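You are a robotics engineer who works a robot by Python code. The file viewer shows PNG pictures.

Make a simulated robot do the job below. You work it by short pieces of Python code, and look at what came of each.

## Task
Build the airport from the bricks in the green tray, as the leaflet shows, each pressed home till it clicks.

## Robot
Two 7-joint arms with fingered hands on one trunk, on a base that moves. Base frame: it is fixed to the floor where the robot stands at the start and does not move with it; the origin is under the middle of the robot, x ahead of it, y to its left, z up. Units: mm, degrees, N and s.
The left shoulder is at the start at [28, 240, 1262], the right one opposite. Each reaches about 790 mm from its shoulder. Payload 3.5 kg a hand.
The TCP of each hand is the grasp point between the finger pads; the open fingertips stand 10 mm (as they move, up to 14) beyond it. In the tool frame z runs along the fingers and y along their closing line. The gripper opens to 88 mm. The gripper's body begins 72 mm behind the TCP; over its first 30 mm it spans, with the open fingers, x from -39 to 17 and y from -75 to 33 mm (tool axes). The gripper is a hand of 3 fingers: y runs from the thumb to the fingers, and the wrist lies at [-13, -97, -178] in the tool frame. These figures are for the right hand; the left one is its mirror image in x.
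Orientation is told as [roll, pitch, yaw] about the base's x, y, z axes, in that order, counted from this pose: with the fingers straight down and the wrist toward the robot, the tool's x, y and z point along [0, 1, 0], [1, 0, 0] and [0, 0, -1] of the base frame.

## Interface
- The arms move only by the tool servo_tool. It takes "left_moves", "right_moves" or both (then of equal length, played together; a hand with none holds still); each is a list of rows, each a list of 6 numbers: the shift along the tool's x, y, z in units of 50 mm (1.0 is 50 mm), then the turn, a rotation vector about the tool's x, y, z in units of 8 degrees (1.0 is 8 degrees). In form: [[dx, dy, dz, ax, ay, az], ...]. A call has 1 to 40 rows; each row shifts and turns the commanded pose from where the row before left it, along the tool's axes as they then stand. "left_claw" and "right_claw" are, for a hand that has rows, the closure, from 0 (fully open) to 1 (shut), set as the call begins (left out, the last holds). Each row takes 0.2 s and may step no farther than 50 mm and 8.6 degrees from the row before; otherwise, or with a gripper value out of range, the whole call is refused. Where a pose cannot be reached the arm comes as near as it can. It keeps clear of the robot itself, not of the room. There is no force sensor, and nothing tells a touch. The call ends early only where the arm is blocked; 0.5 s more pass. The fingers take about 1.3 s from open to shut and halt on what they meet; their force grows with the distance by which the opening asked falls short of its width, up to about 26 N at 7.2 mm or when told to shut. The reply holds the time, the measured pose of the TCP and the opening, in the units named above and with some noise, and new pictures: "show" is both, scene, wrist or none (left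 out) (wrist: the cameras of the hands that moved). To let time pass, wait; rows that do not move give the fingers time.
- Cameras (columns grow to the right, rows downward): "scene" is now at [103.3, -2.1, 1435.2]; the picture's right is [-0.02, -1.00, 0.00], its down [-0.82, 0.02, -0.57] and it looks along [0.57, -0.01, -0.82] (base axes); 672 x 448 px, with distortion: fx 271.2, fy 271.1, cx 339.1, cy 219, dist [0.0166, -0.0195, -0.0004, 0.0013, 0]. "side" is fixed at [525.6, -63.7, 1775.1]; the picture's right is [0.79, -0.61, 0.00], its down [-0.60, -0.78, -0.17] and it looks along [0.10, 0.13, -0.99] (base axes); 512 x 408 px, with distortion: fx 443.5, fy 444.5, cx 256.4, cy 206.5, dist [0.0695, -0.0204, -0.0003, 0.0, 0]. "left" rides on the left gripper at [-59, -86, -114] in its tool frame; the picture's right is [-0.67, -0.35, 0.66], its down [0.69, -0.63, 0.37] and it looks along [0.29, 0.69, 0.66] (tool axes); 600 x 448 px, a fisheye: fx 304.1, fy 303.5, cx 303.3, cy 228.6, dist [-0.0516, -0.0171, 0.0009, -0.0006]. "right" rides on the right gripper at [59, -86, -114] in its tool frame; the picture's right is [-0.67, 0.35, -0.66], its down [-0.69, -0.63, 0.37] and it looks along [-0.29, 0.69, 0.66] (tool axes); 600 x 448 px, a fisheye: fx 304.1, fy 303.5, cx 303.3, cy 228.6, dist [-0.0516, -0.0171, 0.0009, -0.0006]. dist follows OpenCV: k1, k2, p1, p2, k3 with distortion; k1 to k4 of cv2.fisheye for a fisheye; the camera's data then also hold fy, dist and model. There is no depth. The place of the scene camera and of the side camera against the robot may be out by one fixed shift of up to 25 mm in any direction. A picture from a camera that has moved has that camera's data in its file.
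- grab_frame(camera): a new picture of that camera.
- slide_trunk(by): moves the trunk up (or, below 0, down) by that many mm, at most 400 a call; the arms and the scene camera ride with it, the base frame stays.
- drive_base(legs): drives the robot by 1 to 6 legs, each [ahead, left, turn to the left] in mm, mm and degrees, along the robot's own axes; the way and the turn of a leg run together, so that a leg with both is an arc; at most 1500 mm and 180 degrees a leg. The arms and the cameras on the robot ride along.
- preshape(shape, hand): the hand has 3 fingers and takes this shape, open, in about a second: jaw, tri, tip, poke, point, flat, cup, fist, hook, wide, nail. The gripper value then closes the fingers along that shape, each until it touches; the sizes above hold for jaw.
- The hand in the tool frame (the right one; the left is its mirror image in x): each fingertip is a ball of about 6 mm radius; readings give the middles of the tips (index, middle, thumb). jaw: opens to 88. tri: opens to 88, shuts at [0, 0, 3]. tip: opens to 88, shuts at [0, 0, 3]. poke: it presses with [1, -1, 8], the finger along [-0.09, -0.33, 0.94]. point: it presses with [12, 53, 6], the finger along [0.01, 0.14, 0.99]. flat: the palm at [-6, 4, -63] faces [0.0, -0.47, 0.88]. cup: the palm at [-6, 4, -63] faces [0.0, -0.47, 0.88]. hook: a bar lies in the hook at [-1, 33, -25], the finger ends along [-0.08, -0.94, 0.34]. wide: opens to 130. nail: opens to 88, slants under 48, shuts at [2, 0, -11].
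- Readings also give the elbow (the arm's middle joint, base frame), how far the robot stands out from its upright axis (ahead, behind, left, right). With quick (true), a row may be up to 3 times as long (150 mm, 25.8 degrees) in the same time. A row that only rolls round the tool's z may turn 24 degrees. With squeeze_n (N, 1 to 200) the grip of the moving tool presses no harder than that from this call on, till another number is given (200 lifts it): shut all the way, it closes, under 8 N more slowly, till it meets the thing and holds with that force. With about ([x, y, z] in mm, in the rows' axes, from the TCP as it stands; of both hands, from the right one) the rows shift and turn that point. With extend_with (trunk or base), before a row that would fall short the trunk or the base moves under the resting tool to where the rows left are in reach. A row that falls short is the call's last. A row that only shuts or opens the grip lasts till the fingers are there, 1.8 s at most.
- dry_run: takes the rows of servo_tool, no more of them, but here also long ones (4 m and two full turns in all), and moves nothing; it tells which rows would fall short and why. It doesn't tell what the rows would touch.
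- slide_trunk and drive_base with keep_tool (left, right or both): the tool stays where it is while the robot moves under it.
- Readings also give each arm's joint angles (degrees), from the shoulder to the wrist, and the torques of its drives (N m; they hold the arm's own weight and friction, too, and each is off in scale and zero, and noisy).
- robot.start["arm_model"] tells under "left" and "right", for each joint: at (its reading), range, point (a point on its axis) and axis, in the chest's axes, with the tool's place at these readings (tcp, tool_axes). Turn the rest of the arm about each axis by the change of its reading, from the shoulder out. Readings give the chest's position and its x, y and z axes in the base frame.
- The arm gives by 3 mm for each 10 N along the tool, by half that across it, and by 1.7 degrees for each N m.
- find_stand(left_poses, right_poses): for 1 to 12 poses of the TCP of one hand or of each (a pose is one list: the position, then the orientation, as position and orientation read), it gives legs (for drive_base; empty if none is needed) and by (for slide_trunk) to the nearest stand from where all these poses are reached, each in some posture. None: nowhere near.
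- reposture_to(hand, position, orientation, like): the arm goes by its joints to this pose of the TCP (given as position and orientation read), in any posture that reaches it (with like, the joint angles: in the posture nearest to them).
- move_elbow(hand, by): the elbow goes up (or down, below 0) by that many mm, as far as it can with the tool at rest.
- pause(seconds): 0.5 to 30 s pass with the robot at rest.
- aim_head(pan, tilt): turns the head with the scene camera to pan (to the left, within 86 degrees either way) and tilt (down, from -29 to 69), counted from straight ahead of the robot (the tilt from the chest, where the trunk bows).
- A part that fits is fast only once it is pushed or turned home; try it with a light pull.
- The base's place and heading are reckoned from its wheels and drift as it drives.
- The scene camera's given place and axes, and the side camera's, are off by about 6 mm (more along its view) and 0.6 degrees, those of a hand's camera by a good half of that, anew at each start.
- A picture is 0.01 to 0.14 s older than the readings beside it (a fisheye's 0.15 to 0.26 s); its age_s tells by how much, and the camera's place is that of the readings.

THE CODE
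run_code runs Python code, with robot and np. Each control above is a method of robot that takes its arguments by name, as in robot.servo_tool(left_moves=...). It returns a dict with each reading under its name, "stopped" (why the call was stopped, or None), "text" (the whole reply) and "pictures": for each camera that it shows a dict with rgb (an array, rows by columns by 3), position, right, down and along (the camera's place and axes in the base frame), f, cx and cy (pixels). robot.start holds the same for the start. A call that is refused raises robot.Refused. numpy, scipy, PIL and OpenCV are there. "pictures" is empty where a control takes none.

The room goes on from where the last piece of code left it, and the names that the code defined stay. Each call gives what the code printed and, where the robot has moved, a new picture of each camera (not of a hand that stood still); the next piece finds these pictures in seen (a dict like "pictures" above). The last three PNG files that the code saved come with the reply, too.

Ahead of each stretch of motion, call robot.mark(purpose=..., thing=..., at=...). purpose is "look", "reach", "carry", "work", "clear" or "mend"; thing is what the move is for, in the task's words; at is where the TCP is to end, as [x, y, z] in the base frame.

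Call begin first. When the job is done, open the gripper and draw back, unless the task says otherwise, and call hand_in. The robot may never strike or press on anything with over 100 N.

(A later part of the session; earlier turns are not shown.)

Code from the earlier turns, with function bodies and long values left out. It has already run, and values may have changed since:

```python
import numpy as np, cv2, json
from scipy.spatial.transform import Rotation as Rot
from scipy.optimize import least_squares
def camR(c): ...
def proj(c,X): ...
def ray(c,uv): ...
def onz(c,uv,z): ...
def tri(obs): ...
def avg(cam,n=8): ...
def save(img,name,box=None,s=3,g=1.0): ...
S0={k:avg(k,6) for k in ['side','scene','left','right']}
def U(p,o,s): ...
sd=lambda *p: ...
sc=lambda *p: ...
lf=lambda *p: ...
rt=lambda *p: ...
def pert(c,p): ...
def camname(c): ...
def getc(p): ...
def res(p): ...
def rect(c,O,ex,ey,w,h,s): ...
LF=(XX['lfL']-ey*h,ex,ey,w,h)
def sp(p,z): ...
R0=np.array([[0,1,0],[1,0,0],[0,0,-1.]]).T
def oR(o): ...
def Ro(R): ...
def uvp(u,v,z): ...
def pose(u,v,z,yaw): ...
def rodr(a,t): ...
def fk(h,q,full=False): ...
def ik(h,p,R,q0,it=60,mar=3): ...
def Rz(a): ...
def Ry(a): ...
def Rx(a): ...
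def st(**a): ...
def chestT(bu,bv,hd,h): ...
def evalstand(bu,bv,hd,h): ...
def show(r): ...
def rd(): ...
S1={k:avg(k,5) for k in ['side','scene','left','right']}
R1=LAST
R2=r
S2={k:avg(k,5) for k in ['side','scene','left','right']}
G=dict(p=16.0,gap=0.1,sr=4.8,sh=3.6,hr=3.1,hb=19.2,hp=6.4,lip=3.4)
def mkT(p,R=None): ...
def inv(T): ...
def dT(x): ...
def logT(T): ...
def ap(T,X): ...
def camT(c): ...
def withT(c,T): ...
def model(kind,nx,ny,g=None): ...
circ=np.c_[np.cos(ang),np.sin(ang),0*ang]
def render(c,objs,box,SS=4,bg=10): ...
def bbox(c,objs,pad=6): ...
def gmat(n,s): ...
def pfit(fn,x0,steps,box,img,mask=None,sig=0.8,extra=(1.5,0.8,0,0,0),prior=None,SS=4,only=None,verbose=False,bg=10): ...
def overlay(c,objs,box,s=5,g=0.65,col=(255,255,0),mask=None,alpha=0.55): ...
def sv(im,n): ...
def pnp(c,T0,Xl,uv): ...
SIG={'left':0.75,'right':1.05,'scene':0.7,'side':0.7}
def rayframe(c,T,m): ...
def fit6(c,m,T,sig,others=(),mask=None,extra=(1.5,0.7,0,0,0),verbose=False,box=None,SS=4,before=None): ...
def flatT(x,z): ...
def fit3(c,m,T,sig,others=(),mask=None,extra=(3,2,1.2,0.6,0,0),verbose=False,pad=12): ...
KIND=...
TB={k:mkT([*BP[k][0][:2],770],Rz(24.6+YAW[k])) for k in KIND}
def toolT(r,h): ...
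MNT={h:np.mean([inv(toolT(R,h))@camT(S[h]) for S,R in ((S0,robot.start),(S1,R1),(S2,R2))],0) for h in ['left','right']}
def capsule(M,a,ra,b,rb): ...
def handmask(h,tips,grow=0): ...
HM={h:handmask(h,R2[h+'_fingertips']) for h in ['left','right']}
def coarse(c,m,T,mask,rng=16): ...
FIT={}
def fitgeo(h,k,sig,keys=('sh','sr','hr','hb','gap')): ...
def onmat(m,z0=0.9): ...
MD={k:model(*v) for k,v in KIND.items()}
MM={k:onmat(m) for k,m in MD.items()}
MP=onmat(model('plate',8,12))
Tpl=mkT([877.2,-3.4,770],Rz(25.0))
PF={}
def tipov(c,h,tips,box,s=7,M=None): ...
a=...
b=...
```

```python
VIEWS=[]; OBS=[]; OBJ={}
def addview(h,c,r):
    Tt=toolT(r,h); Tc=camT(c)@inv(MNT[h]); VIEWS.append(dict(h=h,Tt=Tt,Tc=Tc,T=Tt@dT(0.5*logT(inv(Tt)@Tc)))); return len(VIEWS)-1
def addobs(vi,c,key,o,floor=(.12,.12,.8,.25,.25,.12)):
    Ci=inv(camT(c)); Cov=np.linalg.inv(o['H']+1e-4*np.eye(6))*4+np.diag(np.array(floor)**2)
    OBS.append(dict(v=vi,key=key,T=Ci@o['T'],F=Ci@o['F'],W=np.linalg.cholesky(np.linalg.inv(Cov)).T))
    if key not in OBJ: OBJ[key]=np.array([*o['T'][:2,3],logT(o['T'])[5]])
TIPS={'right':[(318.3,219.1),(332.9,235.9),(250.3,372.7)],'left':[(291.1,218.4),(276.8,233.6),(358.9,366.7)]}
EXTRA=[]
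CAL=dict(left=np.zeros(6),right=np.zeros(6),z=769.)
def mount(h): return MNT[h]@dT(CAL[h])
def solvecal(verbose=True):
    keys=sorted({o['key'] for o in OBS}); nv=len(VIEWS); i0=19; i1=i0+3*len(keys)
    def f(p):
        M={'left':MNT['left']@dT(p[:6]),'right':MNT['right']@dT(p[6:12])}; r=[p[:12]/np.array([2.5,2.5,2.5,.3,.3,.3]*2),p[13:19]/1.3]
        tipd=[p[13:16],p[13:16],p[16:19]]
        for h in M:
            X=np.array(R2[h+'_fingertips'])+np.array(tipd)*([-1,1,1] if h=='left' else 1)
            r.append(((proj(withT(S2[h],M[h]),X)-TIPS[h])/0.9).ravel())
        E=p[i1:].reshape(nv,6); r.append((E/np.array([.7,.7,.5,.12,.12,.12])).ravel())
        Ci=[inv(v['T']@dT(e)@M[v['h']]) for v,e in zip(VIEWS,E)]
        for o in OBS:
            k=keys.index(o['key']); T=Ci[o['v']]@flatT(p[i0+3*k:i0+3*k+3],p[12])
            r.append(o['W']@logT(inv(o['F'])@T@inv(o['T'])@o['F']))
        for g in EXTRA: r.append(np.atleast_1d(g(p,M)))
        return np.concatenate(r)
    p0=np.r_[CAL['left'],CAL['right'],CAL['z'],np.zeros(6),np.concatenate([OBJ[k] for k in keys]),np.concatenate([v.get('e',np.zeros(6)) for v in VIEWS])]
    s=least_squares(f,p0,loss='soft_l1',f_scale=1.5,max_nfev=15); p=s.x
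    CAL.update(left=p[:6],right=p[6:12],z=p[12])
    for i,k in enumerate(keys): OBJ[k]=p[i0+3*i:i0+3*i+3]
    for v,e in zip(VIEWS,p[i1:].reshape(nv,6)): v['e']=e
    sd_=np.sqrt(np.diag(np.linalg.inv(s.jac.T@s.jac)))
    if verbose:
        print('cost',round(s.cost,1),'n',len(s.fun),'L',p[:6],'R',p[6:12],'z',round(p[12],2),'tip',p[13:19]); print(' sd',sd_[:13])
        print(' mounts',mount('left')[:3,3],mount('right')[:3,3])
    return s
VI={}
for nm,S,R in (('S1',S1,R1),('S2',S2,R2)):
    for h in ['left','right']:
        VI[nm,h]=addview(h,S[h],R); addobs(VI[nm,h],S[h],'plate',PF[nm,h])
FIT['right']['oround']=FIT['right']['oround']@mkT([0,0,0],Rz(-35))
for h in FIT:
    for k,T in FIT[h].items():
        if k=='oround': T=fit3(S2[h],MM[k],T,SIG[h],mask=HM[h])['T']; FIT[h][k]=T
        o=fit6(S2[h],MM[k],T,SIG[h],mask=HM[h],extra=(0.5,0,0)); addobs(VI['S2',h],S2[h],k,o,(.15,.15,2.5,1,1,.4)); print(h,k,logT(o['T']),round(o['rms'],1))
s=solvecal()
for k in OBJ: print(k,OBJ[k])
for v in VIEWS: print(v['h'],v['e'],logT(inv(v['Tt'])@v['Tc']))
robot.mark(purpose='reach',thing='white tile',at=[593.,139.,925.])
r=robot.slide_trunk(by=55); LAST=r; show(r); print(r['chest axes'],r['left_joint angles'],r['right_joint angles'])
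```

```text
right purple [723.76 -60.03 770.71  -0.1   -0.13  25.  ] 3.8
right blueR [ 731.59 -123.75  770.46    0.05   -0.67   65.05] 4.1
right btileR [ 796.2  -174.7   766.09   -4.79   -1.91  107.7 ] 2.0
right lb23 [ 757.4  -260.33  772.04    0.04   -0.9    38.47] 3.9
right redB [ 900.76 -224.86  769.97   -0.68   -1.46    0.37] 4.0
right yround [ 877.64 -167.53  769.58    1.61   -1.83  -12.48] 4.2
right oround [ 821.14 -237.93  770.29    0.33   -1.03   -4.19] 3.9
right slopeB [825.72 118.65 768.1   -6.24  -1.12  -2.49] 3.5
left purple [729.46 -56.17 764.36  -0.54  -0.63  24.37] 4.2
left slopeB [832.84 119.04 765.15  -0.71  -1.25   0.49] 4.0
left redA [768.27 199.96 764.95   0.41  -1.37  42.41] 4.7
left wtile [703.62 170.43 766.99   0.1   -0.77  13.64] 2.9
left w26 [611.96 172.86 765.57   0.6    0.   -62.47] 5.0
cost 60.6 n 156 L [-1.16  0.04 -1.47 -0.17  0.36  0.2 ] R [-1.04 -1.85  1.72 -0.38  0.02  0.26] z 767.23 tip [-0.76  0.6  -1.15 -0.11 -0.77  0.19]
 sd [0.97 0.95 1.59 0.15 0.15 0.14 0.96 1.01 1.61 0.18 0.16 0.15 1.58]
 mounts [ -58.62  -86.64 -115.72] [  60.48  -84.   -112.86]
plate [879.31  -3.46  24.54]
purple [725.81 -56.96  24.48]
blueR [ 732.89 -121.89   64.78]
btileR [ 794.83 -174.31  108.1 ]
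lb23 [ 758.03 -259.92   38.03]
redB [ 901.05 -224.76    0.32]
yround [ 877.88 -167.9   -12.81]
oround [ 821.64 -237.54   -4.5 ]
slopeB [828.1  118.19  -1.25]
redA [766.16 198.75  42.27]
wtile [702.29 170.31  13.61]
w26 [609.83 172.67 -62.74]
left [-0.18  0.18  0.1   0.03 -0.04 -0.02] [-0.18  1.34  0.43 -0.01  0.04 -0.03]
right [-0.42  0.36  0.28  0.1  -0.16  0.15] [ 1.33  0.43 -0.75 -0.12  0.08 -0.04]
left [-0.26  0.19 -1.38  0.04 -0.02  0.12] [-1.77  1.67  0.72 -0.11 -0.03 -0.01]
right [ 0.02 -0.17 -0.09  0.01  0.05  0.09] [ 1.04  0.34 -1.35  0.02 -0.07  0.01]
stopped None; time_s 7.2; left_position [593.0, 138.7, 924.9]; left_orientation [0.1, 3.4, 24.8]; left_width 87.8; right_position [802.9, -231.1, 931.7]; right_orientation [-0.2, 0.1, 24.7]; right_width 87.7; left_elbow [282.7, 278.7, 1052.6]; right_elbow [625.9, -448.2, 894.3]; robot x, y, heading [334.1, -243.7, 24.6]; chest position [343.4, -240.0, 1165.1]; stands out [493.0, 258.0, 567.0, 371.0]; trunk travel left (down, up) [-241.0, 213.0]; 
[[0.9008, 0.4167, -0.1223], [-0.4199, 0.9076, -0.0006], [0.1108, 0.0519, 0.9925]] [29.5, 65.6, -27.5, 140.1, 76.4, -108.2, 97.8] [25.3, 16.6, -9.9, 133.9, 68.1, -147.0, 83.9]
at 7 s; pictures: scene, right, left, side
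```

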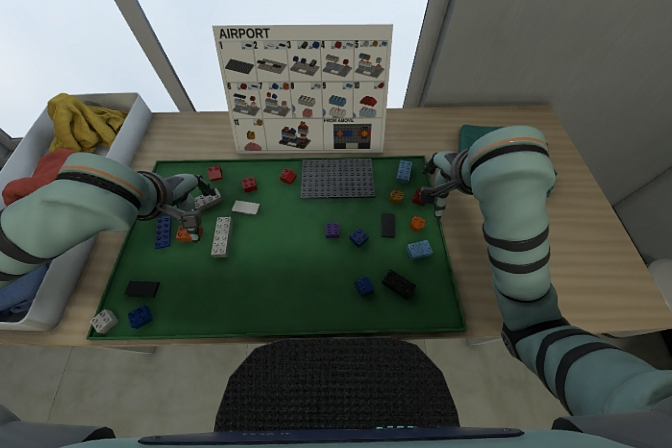

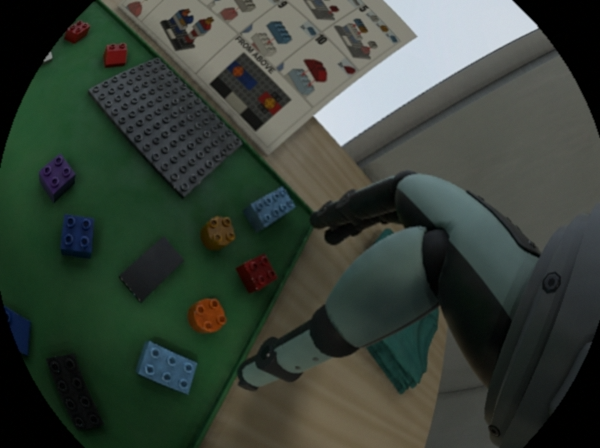

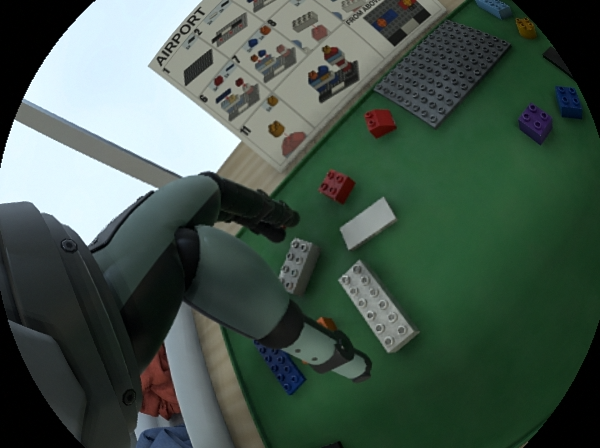

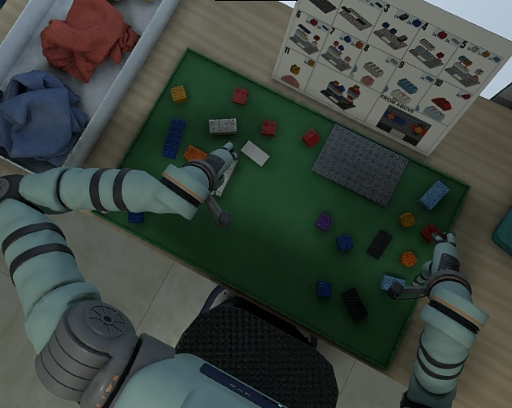

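```python
def getview(h,r=None,n=5):
    r=r or LAST; c=avg(h,n); vi=addview(h,c,r); cc=withT(c,VIEWS[vi]['T']@mount(h)); cc['vi']=vi; cc['h']=h
    cc['mask']=handmask(h,r[h+'_fingertips']); cc['tool']=VIEWS[vi]['T']; return cc
def objT(k): return flatT(OBJ[k],CAL['z'])
def look(c,k,add=True,pre=False,floor=None,mask=None,extra=(1.2,0.5,0,0)):
    h=c['h']; m=MP if k=='plate' else MM[k]; mk=c['mask'] if mask is None else mask&c['mask']
    if k in OBJ: T=objT(k)
    else: T=TB[k].copy(); T[2,3]=CAL['z']; pre=True
    if pre: T=coarse(c,m,T,mk); T=fit3(c,m,T,SIG[h],mask=mk)['T']
    o=fit6(c,m,T,SIG[h],mask=mk,extra=extra)
    if add: addobs(c['vi'],c,k,o,floor or ((.12,.12,.8,.25,.25,.12) if k=='plate' else (.15,.15,2.0,1,1,.4)))
    print(' ',h,k,logT(o['T']),'rms',round(o['rms'],1)); return o
for h,ks in (('left',['plate','wtile','w26','redA','purple']),('right',['plate','purple','blueR','lb23','btileR'])):
    c=getview(h)
    for k in ks: look(c,k)
s=solvecal()
CMD={h:[v for v in VIEWS if v['h']==h][-1]['T'].copy() for h in ['left','right']}
def hand(p,yaw,R=None): return mkT(p,Rz(yaw)@(np.eye(3) if R is None else R)@R0)
from scipy.spatial.transform import Slerp
def plan(T0,wps,v=42,w=7.5,rad=35,amax=14,vend=None):
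    Ts=[T0]+list(wps); P=np.array([T[:3,3] for T in Ts]); Rs=Rot.from_matrix([T[:3,:3] for T in Ts])
    seg=np.array([max(np.linalg.norm(P[i+1]-P[i]),np.degrees((Rs[i].inv()*Rs[i+1]).magnitude())*v/w,1e-3) for i in range(len(Ts)-1)])
    S=np.r_[0,np.cumsum(seg)]; L=S[-1]; sl=Slerp(S,Rs)
    n=1
    while True:
        k=np.arange(n); d=np.minimum(np.minimum((k+.7)*amax,(n-k-.3)*(vend or amax)),v)
        if d.sum()>=L: break
        n+=1
    ss=np.minimum(np.cumsum(d*L/d.sum()),L); out=[]
    for s_ in ss:
        hw=min(rad,s_*0.7,(L-s_)*0.7); q=np.clip(s_+np.linspace(-hw,hw,9),0,L)
        out.append(mkT([np.interp(q,S,P[:,i]).mean() for i in range(3)],sl(q).mean().as_matrix()))
    return out
def torows(T0,Ts):
    rows=[]
    for T in Ts:
        x=logT(inv(T0)@T); rows.append([float(a) for a in np.r_[x[:3]/50,x[3:]/8]]); T0=T
    return rows
LOG=[]
def go(left=None,right=None,lc=None,rc=None,sq=None,dry=False,hold=0,quiet=False,**kw):
    global LAST
    Ts={h:plan(CMD[h],w,**kw) for h,w in (('left',left),('right',right)) if w is not None}
    n=max(len(t) for t in Ts.values())+hold; a={}
    for h,t in Ts.items(): a[h+'_moves']=torows(CMD[h],t+[t[-1]]*(n-len(t)))
    if dry: r=robot.dry_run(**a); print(r['text']); return r
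    if lc is not None: a['left_claw']=float(lc)
    if rc is not None: a['right_claw']=float(rc)
    if sq is not None: a['squeeze_n']=sq
    r=robot.servo_tool(**a); LAST=r
    for h,t in Ts.items():
        CMD[h]=t[-1].copy(); e=toolT(r,h)[:3,3]-CMD[h][:3,3]; er=np.degrees(Rot.from_matrix(toolT(r,h)[:3,:3]@CMD[h][:3,:3].T).as_rotvec())
        LOG.append((h,CMD[h].copy(),r))
        if not quiet: print(h,'n',n,'t',r['time_s'],'stop',r['stopped'],'pos',r[h+'_position'],'err',e,er,'w',r[h+'_width'],'tips',r[h+'_fingertips'],'elb',r[h+'_elbow'],'q',r[h+'_joint angles'],'tq',r[h+'_joint torques'],'chest z',r['chest position'][2])
    if r['stopped']: print(r['text'])
    return r
def mark(p,thing,T): robot.mark(purpose=p,thing=thing,at=[float(x) for x in T[:3,3]])
def up(T,dz): T=T.copy(); T[2,3]+=dz; return T
def gripT(k,off,z): T=objT(k); return hand(ap(T,[off[0],off[1],z]),OBJ[k][2])
HL=gripT('wtile',(0,6.25),45); HR=gripT('btileR',(0,-6.25),50)
go(left=[HL],right=[HR],dry=True)
```

```text
left plate [878.19  -2.15 766.96  -0.22  -0.08  24.6 ] rms 5.1
  left wtile [703.06 171.98 763.47   1.4    8.66  15.39] rms 3.4
  left w26 [608.   172.71 765.84   0.22   0.28 -62.59] rms 4.6
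  left redA [764.95 199.96 763.29   0.58  -1.    43.35] rms 4.0
  left purple [724.67 -56.41 767.1   -1.08  -0.42  24.34] rms 4.2
  right plate [879.57  -1.55 768.73   0.22  -0.13  24.64] rms 4.0
  right purple [725.85 -57.35 770.65  -0.02  -0.18  24.37] rms 3.5
  right blueR [ 733.02 -120.17  768.61    0.58   -0.1    65.  ] rms 3.6
  right lb23 [ 758.14 -256.66  770.06    0.45   -1.23   37.97] rms 4.4
  right btileR [ 797.24 -171.87  762.59   -7.13    0.99  106.76] rms 1.7
cost 73.8 n 228 L [-0.34 -0.61 -2.02 -0.38  0.3   0.05] R [-2.05 -2.18  3.1  -0.42  0.01  0.06] z 766.52 tip [-0.16  0.3  -0.64  0.59 -0.94  0.58]
 sd [0.92 0.89 1.61 0.13 0.13 0.11 0.91 0.91 1.64 0.14 0.13 0.12 1.5 ]
 mounts [ -59.77  -86.89 -115.78] [  60.98  -83.19 -111.4 ]
every row is in reach
left fingertips at the last pose, as now bent (base frame): [[747.0, 181.0, 811.0], [745.0, 195.0, 810.0], [650.0, 163.0, 812.0]]
right fingertips at the last pose, as now bent (base frame): [[779.0, -128.0, 817.0], [792.0, -122.0, 816.0], [815.0, -220.0, 817.0]]
at 7 s; pictures: scene, side
```

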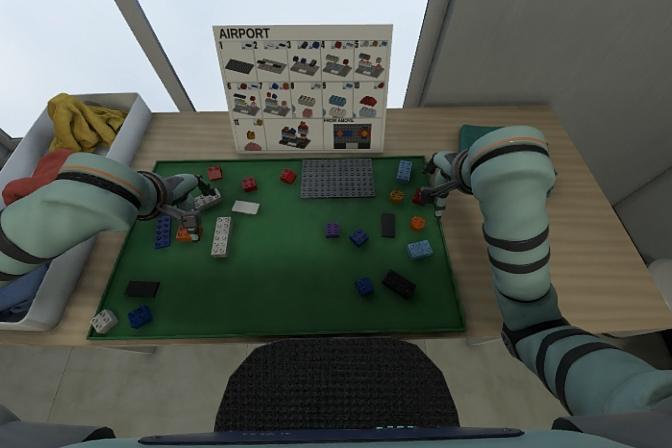

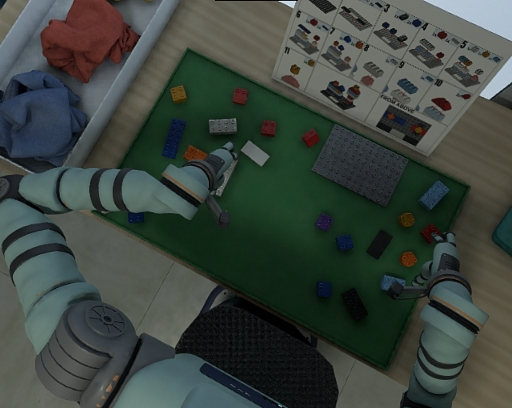

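```python
HL=gripT('wtile',(0,6.25),45); HR=gripT('btileR',(0,-6.25),45)
mark('reach','black tile',HR)
r=go(left=[HL],right=[up(HR,25),HR],lc=0.47,rc=0.47)
cR=getview('right'); cL=getview('left')
sv(overlay(cR,[(MP,objT('plate'))]+[(MM[k],objT(k)) for k in ['btileR','blueR','purple']],[0,0,600,448],2,mask=cR['mask']),'a.png')
sv(overlay(cL,[(MP,objT('plate'))]+[(MM[k],objT(k)) for k in ['wtile','redA','slopeB','w26']],[0,0,600,448],2,mask=cL['mask']),'b.png')
```

```text
left n 15 t 11.3 stop None pos [700.1, 175.2, 811.2] err [-0.11 -1.1  -0.32] [ 0.1   0.02 -0.05] w 47.2 tips [[-5.2, 29.5, 3.5], [9.4, 30.1, 3.0], [-0.6, -29.2, 3.0]] elb [321.3, 240.3, 985.8] q [30.9, 49.8, -35.0, 107.7, 53.6, -75.7, 59.2] tq [9.06, 9.08, 3.63, 4.83, -0.19, 0.31, 0.0] chest z 1164.6
right n 15 t 11.3 stop None pos [799.0, -172.6, 813.5] err [-1.74 -1.64  1.98] [0.19 0.06 0.27] w 47.5 tips [[4.2, 29.3, 3.6], [-8.9, 30.1, 3.6], [-0.2, -29.7, 2.9]] elb [652.7, -465.1, 910.0] q [28.7, 22.3, -13.3, 97.9, 94.7, -109.5, -17.2] tq [9.77, 2.49, 0.37, 4.42, 0.46, 0.15, -0.04] chest z 1164.6
at 11 s; pictures: scene, right, left, side, a.png, b.png
```

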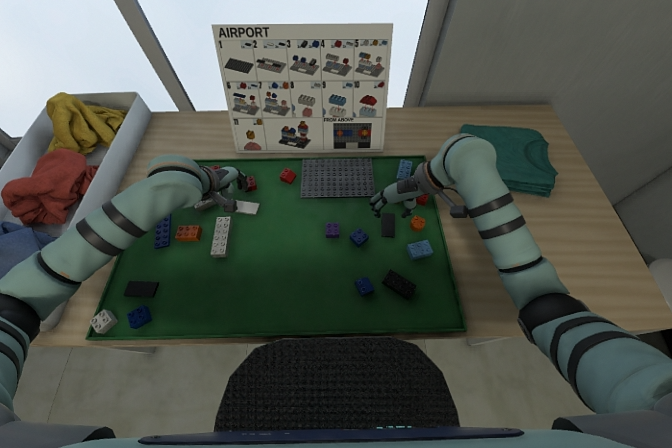

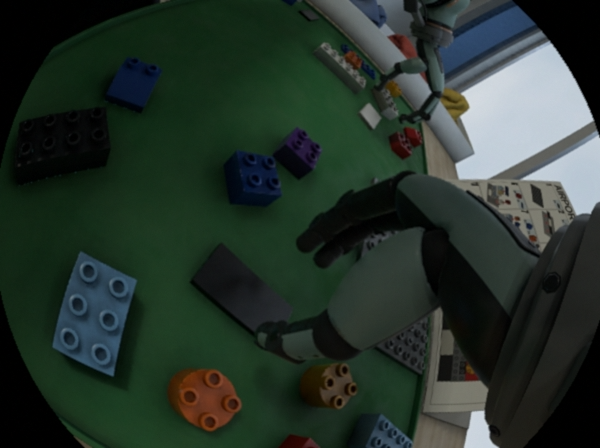

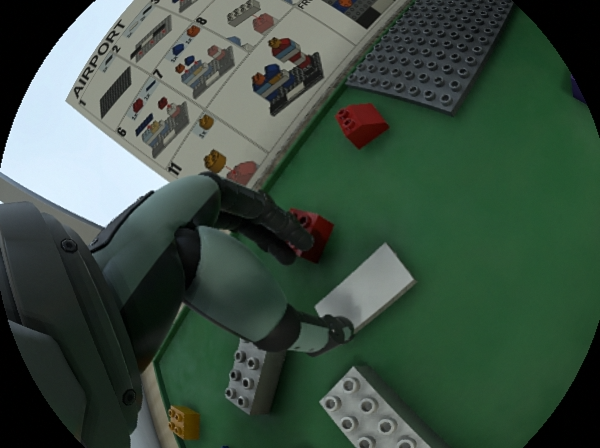

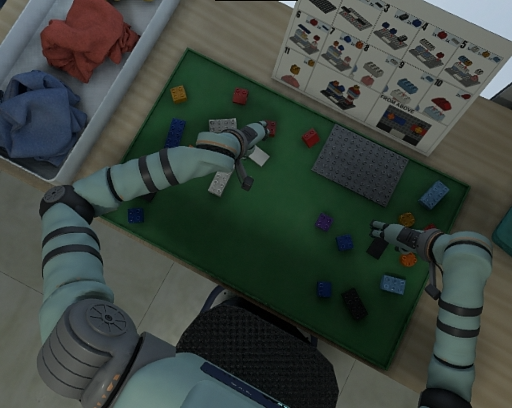

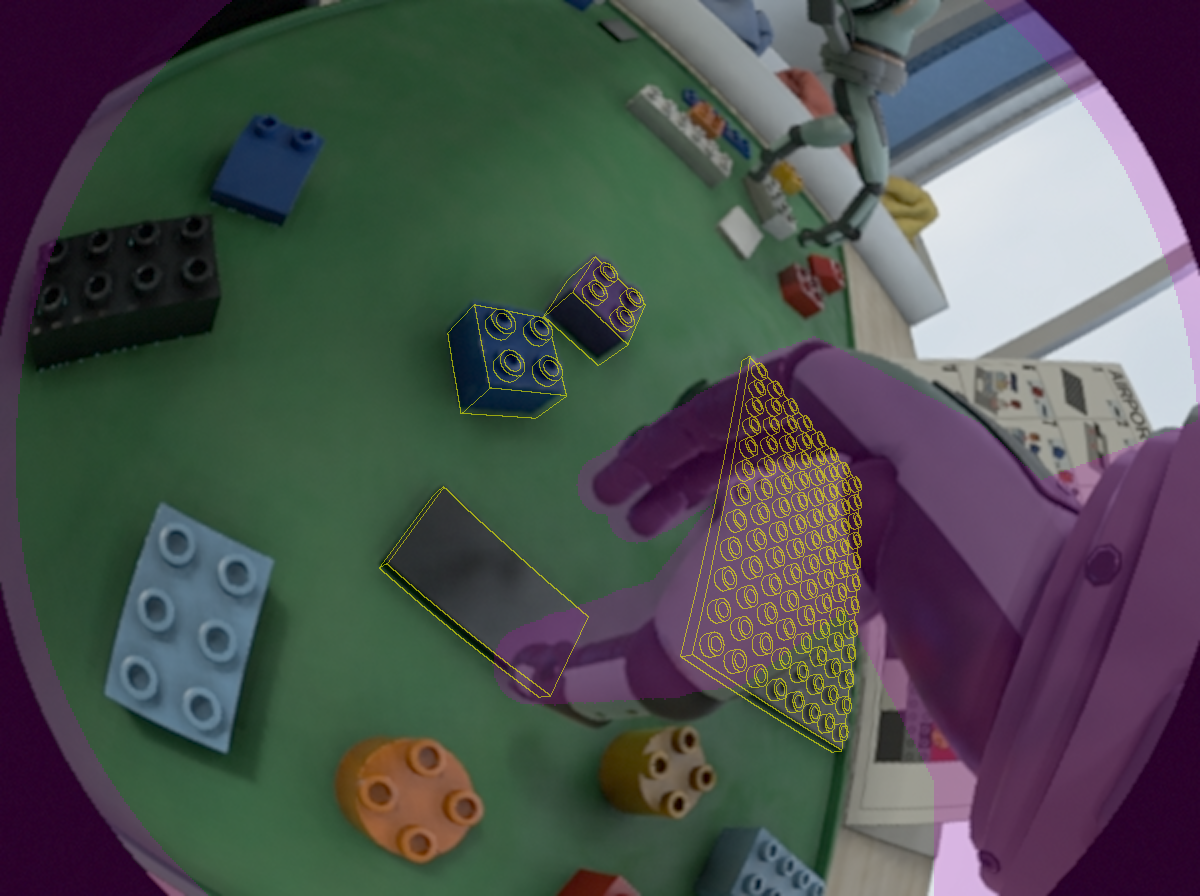

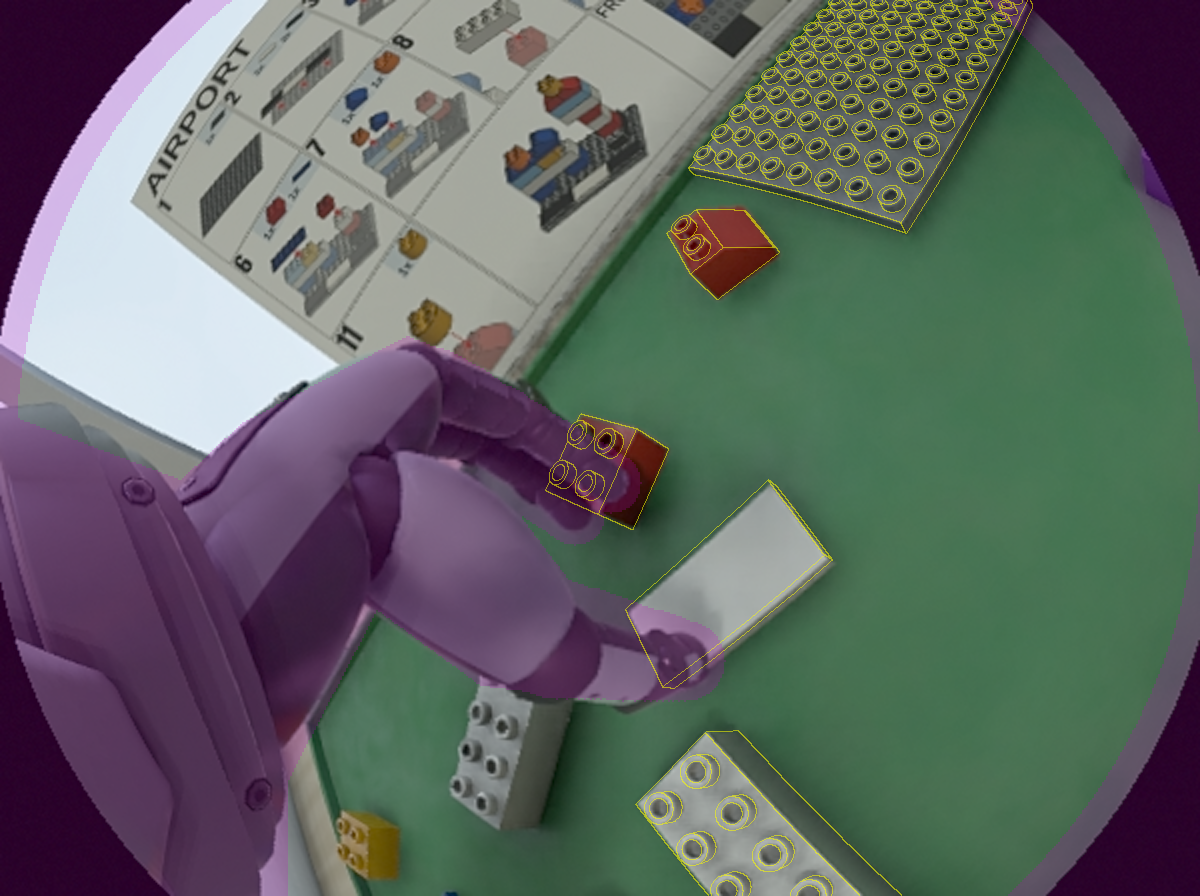

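```python
def handmask(h,tips,grow=0):
    M=np.ones((448,600),np.uint8); mir=(lambda p:np.array(p,float)) if h=='left' else (lambda p:np.array(p,float)*[-1,1]+[610,0]+np.array(p,float)*[0,1]*0.03-[0,3])
    c=withT(S2[h],mount(h)); t=proj(c,np.array(tips)); 
    cv2.fillPoly(M,[mir([(-30,195),(90,238),(120,210),(150,186),(203,168),(224,176),(226,228),(258,254),(292,300),(303,330),(288,354),(240,348),(188,306),(143,390),(143,448),(-30,448)]).astype(np.int32)],0)
    kn=(mir((215,197))*0.45+t[0]*0.55)+mir((5,-8))-mir((0,0))
    capsule(M,mir((215,197)),24+grow,kn,18+grow); capsule(M,kn,18+grow,t[0],12+grow); capsule(M,mir((215,205)),20+grow,t[1],12+grow)
    kt=mir((275,325))*0.4+t[2]*0.6+[0,8 if tips[2][1]>-40 else 0]
    capsule(M,mir((275,325)),30+grow,kt,22+grow); capsule(M,kt,22+grow,t[2],16+grow)
    yy,xx=np.mgrid[:448,:600]; M[np.hypot(xx-303.3,yy-228.6)>299]=0
    return M>0
cR['mask']=handmask('right',LAST['right_fingertips']); cL['mask']=handmask('left',LAST['left_fingertips'])
for k in ['btileR','blueR','purple','lb23','oround','yround']: look(cR,k)
for k in ['bslope','black24']: look(cR,k)
for k in ['plate','wtile','slopeB','w26']: look(cL,k)
look(cL,'w24')
s=solvecal()
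for k in OBJ: print(k,OBJ[k])
for v in VIEWS: print(v['h'],v['e'],logT(inv(v['Tt'])@v['Tc']))
sv(overlay(cR,[(MM[k],objT(k)) for k in ['btileR','blueR','purple','bslope','black24','lb23','oround']],[0,30,400,448],3,mask=cR['mask']),'a.png')
save(rect(cL,*LF,3.4),'b.png',None,1,0.7)
```

```text
right btileR [ 794.38 -172.08  765.21   -0.33   -3.05  106.43] rms 3.3
  right blueR [ 731.07 -121.61  767.69    0.75   -0.21   65.  ] rms 4.7
  right purple [723.19 -56.53 767.11   0.38   0.75  24.97] rms 4.4
  right lb23 [ 757.23 -259.33  768.43   -0.77   -0.63   38.15] rms 6.7
  right oround [ 819.97 -236.69  768.45    0.12   -1.     -4.76] rms 5.4
  right yround [ 876.38 -166.2   766.98    0.67   -0.06  -13.07] rms 4.4
  right bslope [ 628.15 -174.34  765.42  -12.04   -3.37   51.08] rms 3.7
  right black24 [ 661.32 -239.64  766.27    0.07    1.08   79.16] rms 3.9
  left plate [879.43  -2.46 765.53   0.09  -0.19  24.84] rms 5.3
  left wtile [701.62 171.45 763.6    0.38  -2.34  13.81] rms 5.5
  left slopeB [827.76 117.66 765.48  -0.12  -0.48   0.51] rms 4.6
  left w26 [608.18 171.85 765.26   0.65   0.17 -62.46] rms 5.8
  left w24 [679.12 269.11 764.5    0.56  -0.71  56.2 ] rms 6.4
cost 109.1 n 318 L [-0.68 -0.39 -2.95 -0.44  0.4   0.07] R [-1.81 -1.4   3.14 -0.41 -0.07  0.06] z 766.47 tip [-0.56 -0.03 -0.43  0.22 -1.53  0.52]
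 sd [0.89 0.68 1.24 0.12 0.11 0.1  0.88 0.73 1.15 0.12 0.11 0.11 1.33]
 mounts [ -59.66  -87.57 -116.54] [  60.27  -83.56 -111.25]
plate [878.01  -2.93  24.84]
purple [724.81 -57.72  24.62]
blueR [ 732.22 -121.83   64.94]
btileR [ 794.45 -173.7   107.71]
lb23 [ 757.95 -259.11   38.11]
redB [ 900.16 -223.56    0.53]
yround [ 876.82 -166.99  -13.24]
oround [ 821.13 -236.55   -4.6 ]
slopeB [825.99 117.34   0.74]
redA [761.2  197.1   42.93]
wtile [699.89 169.69  13.79]
w26 [607.04 171.23 -62.47]
bslope [ 628.82 -173.02   48.41]
black24 [ 663.25 -239.69   78.58]
w24 [677.69 267.03  56.15]
left [ 0.13  0.29  0.25  0.04  0.06 -0.06] [-0.18  1.34  0.43 -0.01  0.04 -0.03]
right [-0.    0.64  0.19  0.   -0.01  0.04] [ 1.33  0.43 -0.75 -0.12  0.08 -0.04]
left [ 0.12 -0.84 -0.05 -0.03 -0.07 -0.03] [-1.77  1.67  0.72 -0.11 -0.03 -0.01]
right [ 1.08 -0.05 -0.17 -0.06  0.01  0.02] [ 1.04  0.34 -1.35  0.02 -0.07  0.01]
left [-0.27  0.21 -0.09 -0.02  0.04  0.08] [-0.86  1.71  1.51 -0.02  0.05  0.03]
right [-0.64 -0.82 -0.34  0.07 -0.04 -0.07] [ 0.29  0.91 -1.04  0.07  0.11 -0.18]
right [-0.44  0.11  0.8   0.05  0.02  0.07] [-0.79  1.41 -1.37 -0.08  0.13 -0.04]
left [-0.27 -0.08 -0.38  0.08 -0.04  0.01] [-1.41  2.37  0.3  -0.09 -0.24 -0.14]
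at 11 s; pictures: a.png, b.png
```

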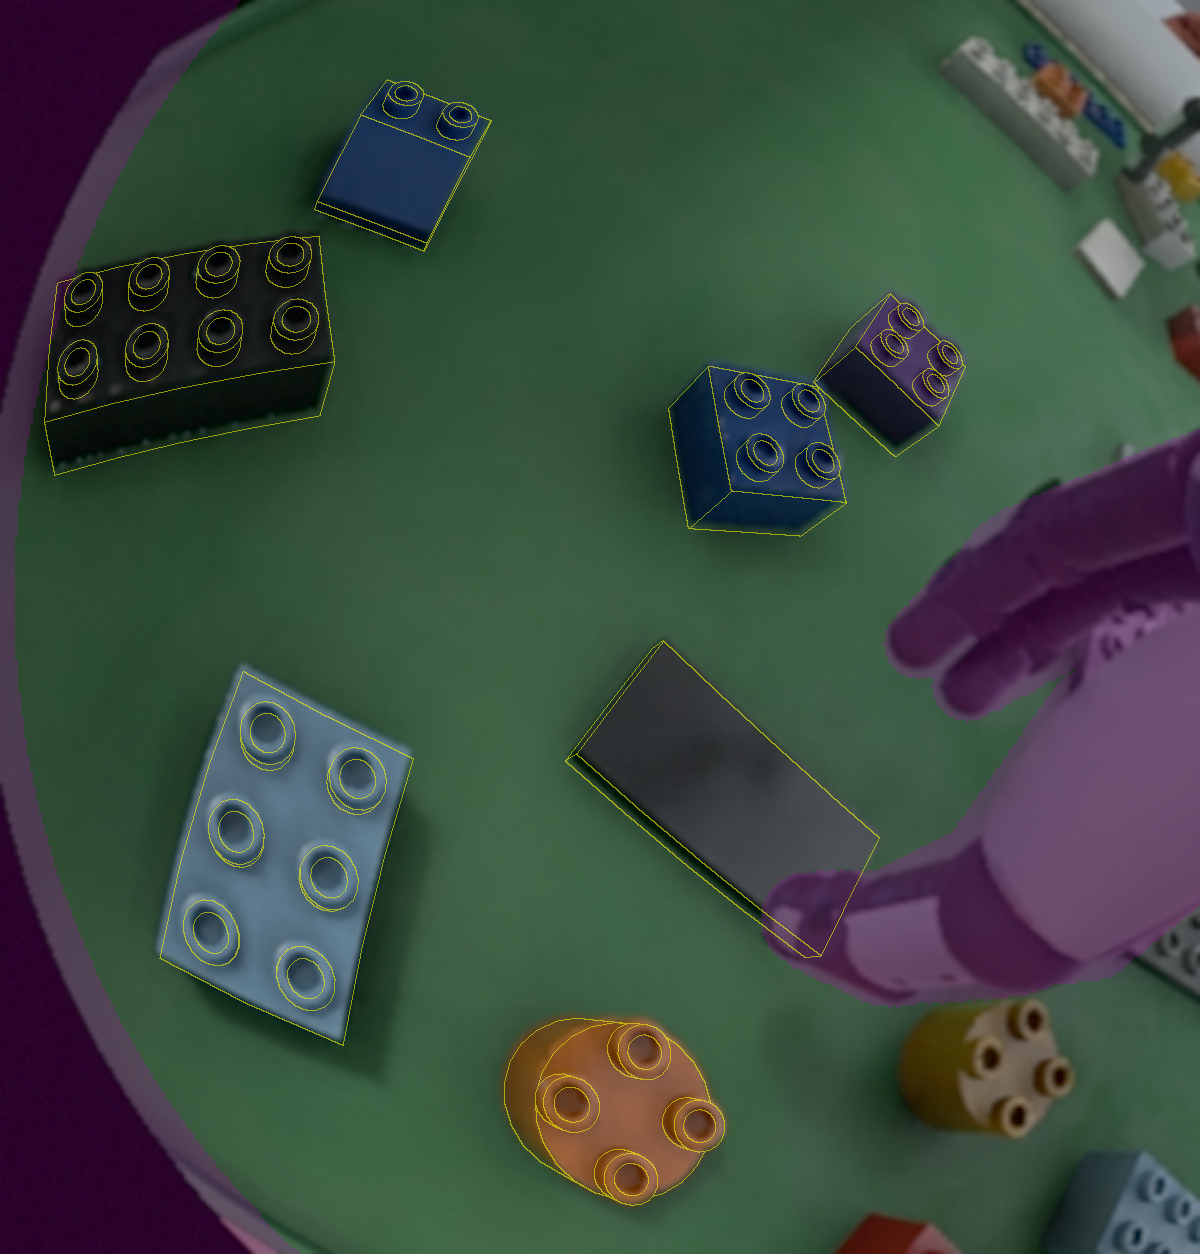

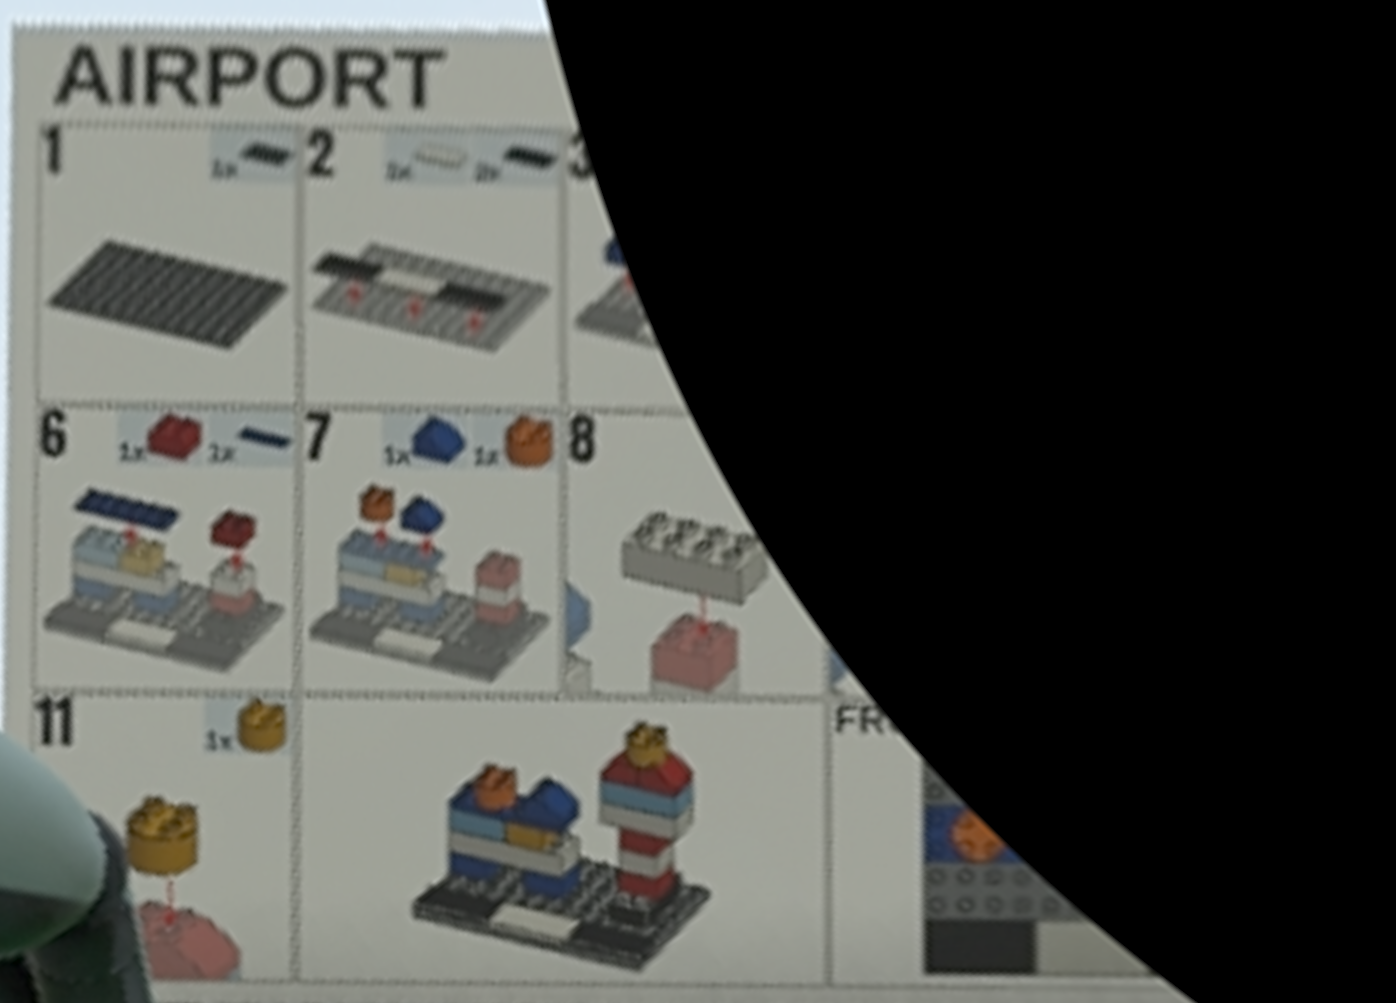

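```python
def actual(h):
    v=[v for v in VIEWS if v['h']==h][-1]; return v['T']@dT(v.get('e',np.zeros(6)))
def corr(h,Tw,Ta=None,rot=1.0):
    """commanded pose that should bring the true tool to Tw, given the present offset"""
    Ta=actual(h) if Ta is None else Ta
    dR=Rot.from_rotvec(rot*Rot.from_matrix(CMD[h][:3,:3]@Ta[:3,:3].T).as_rotvec()).as_matrix()
    return mkT(Tw[:3,3]+CMD[h][:3,3]-Ta[:3,3],dR@Tw[:3,:3])
print(actual('right')[:3,3]-CMD['right'][:3,3],actual('left')[:3,3]-CMD['left'][:3,3])
Tg=corr('right',gripT('btileR',(0,-6.25),9.3))
mark('reach','black tile',Tg)
r=go(right=[Tg],v=20,vend=5)
cR=getview('right')
o=look(cR,'btileR',add=False); 
for k in ['blueR','lb23','purple']: look(cR,k)
s=solvecal(); print(logT(inv(objT('btileR'))@actual('right')))
cR=withT(cR,actual('right')@mount('right'))
sv(overlay(cR,[(MM[k],objT(k)) for k in ['btileR']],[170,200,400,400],6,alpha=.35),'a.png')
```

```text
[-1.22 -0.6   1.88] [ 1.19 -1.8  -0.09]
right n 5 t 12.7 stop None pos [802.4, -171.2, 776.2] err [0.78 0.   2.31] [ 0.44 -0.08  0.12] w 47.5 tips [[4.2, 29.3, 3.6], [-8.9, 30.1, 3.6], [-0.2, -29.7, 2.9]] elb [634.7, -457.0, 901.5] q [26.2, 18.8, -12.0, 93.4, 88.7, -105.7, -24.5] tq [9.7, 1.94, 0.15, 5.04, 0.5, 0.1, -0.03] chest z 1164.3
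  right btileR [ 796.2  -166.89  758.83    0.08   -5.77  105.64] rms 6.2
  right blueR [ 733.71 -119.83  766.38    0.67   -0.1    65.02] rms 5.0
  right lb23 [ 760.12 -258.43  767.78   -1.16   -0.65   38.08] rms 8.1
  right purple [725.8  -53.81 765.6    0.32   0.43  24.89] rms 5.4
cost 113.3 n 342 L [-0.67 -0.64 -2.76 -0.45  0.37  0.05] R [-1.92 -1.72  3.25 -0.41 -0.06  0.05] z 766.59 tip [-0.39  0.13 -0.52  0.37 -1.27  0.56]
 sd [0.89 0.68 1.22 0.12 0.11 0.1  0.87 0.73 1.1  0.12 0.1  0.1  1.32]
 mounts [ -59.78  -87.28 -116.49] [  60.54  -83.33 -111.22]
[  0.29  -6.55  10.11 127.16 126.89  -0.15]
at 13 s; pictures: scene, right, side, a.png
```

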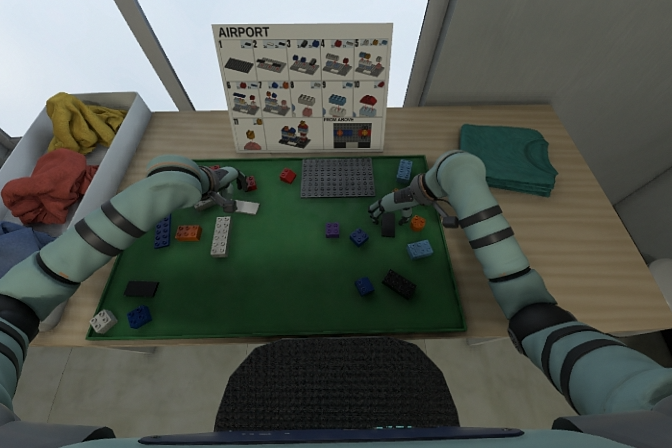

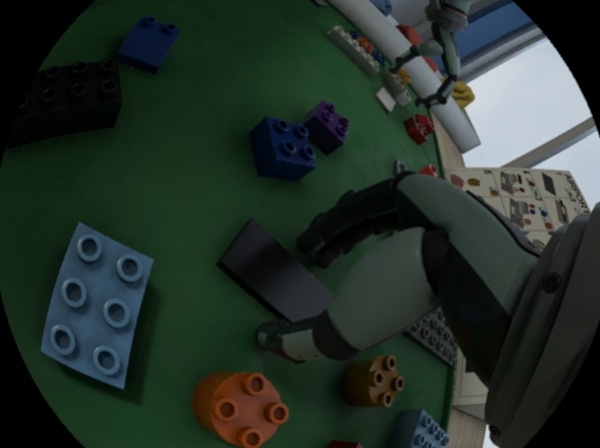

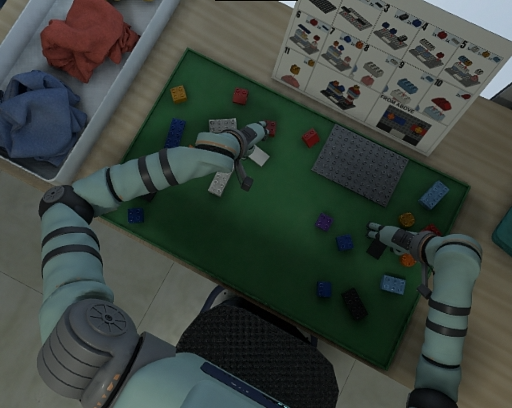

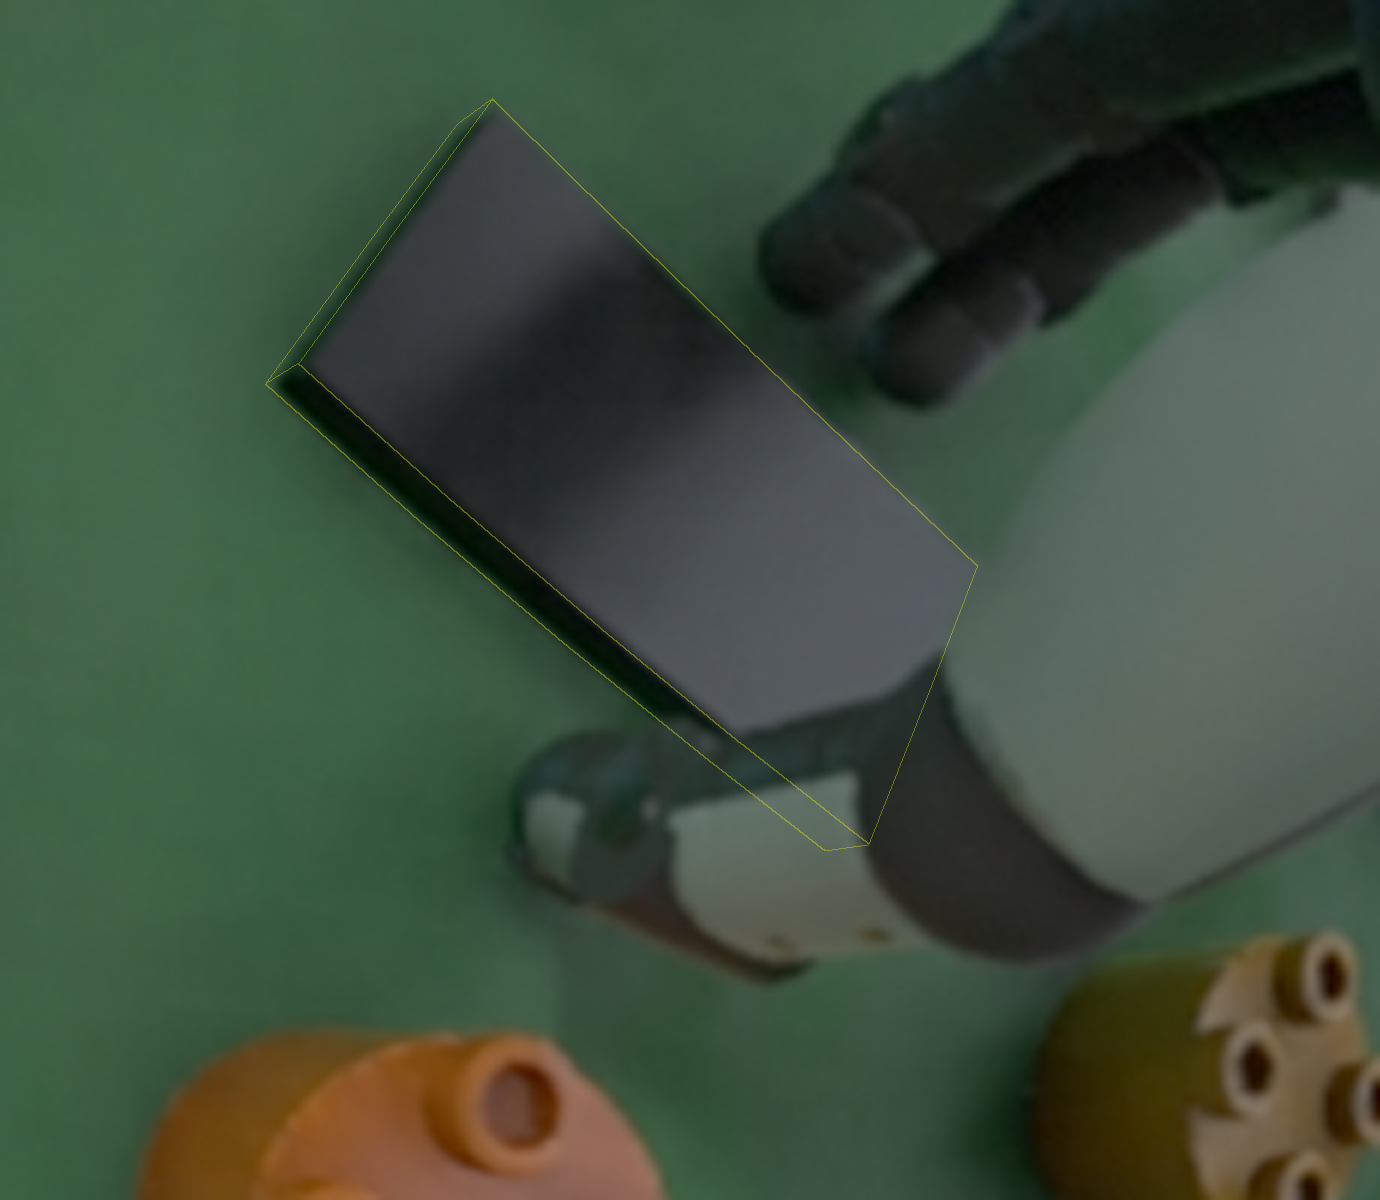

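```python
r=go(right=[up(CMD['right'],-1.9)])
r=go(right=[CMD['right']],rc=1.0,sq=12)
cR=getview('right'); cR_g=cR
for k in ['blueR','lb23','purple']: look(cR,k)
s=solvecal(False); print(logT(inv(objT('btileR'))@actual('right')))
cR=withT(cR,actual('right')@mount('right'))
sv(overlay(cR,[(MM[k],objT(k)) for k in ['btileR']],[170,200,400,400],6,alpha=.35),'a.png')
```

```text
right n 1 t 13.1 stop None pos [802.4, -171.5, 775.8] err [ 0.78 -0.3   3.81] [ 0.47 -0.18  0.12] w 47.4 tips [[4.2, 29.3, 3.6], [-8.9, 30.1, 3.6], [-0.2, -29.7, 2.9]] elb [634.7, -457.0, 901.5] q [26.1, 18.8, -12.0, 93.3, 88.6, -105.5, -24.7] tq [7.33, 1.91, -0.46, 3.4, 0.04, -0.28, -0.11] chest z 1164.4
right n 1 t 13.8 stop None pos [802.3, -171.5, 776.0] err [ 0.68 -0.3   4.01] [ 0.47 -0.18  0.12] w 33.9 tips [[5.8, 20.7, 3.7], [-9.5, 22.2, 2.7], [-0.1, -25.4, 3.4]] elb [634.7, -457.0, 901.5] q [26.2, 18.8, -12.0, 93.2, 88.7, -105.6, -24.7] tq [7.02, 2.16, -0.55, 2.98, -0.12, -0.36, -0.12] chest z 1165.2
  right blueR [ 732.47 -119.76  766.37    0.95   -0.24   65.12] rms 4.9
  right lb23 [ 758.84 -258.53  767.73   -0.83   -0.43   38.19] rms 7.7
  right purple [724.78 -54.03 765.72   0.32  -0.03  24.29] rms 5.0
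[ -0.01  -7.33   9.77 127.14 126.86  -0.21]
at 14 s; pictures: scene, right, side, a.png
```

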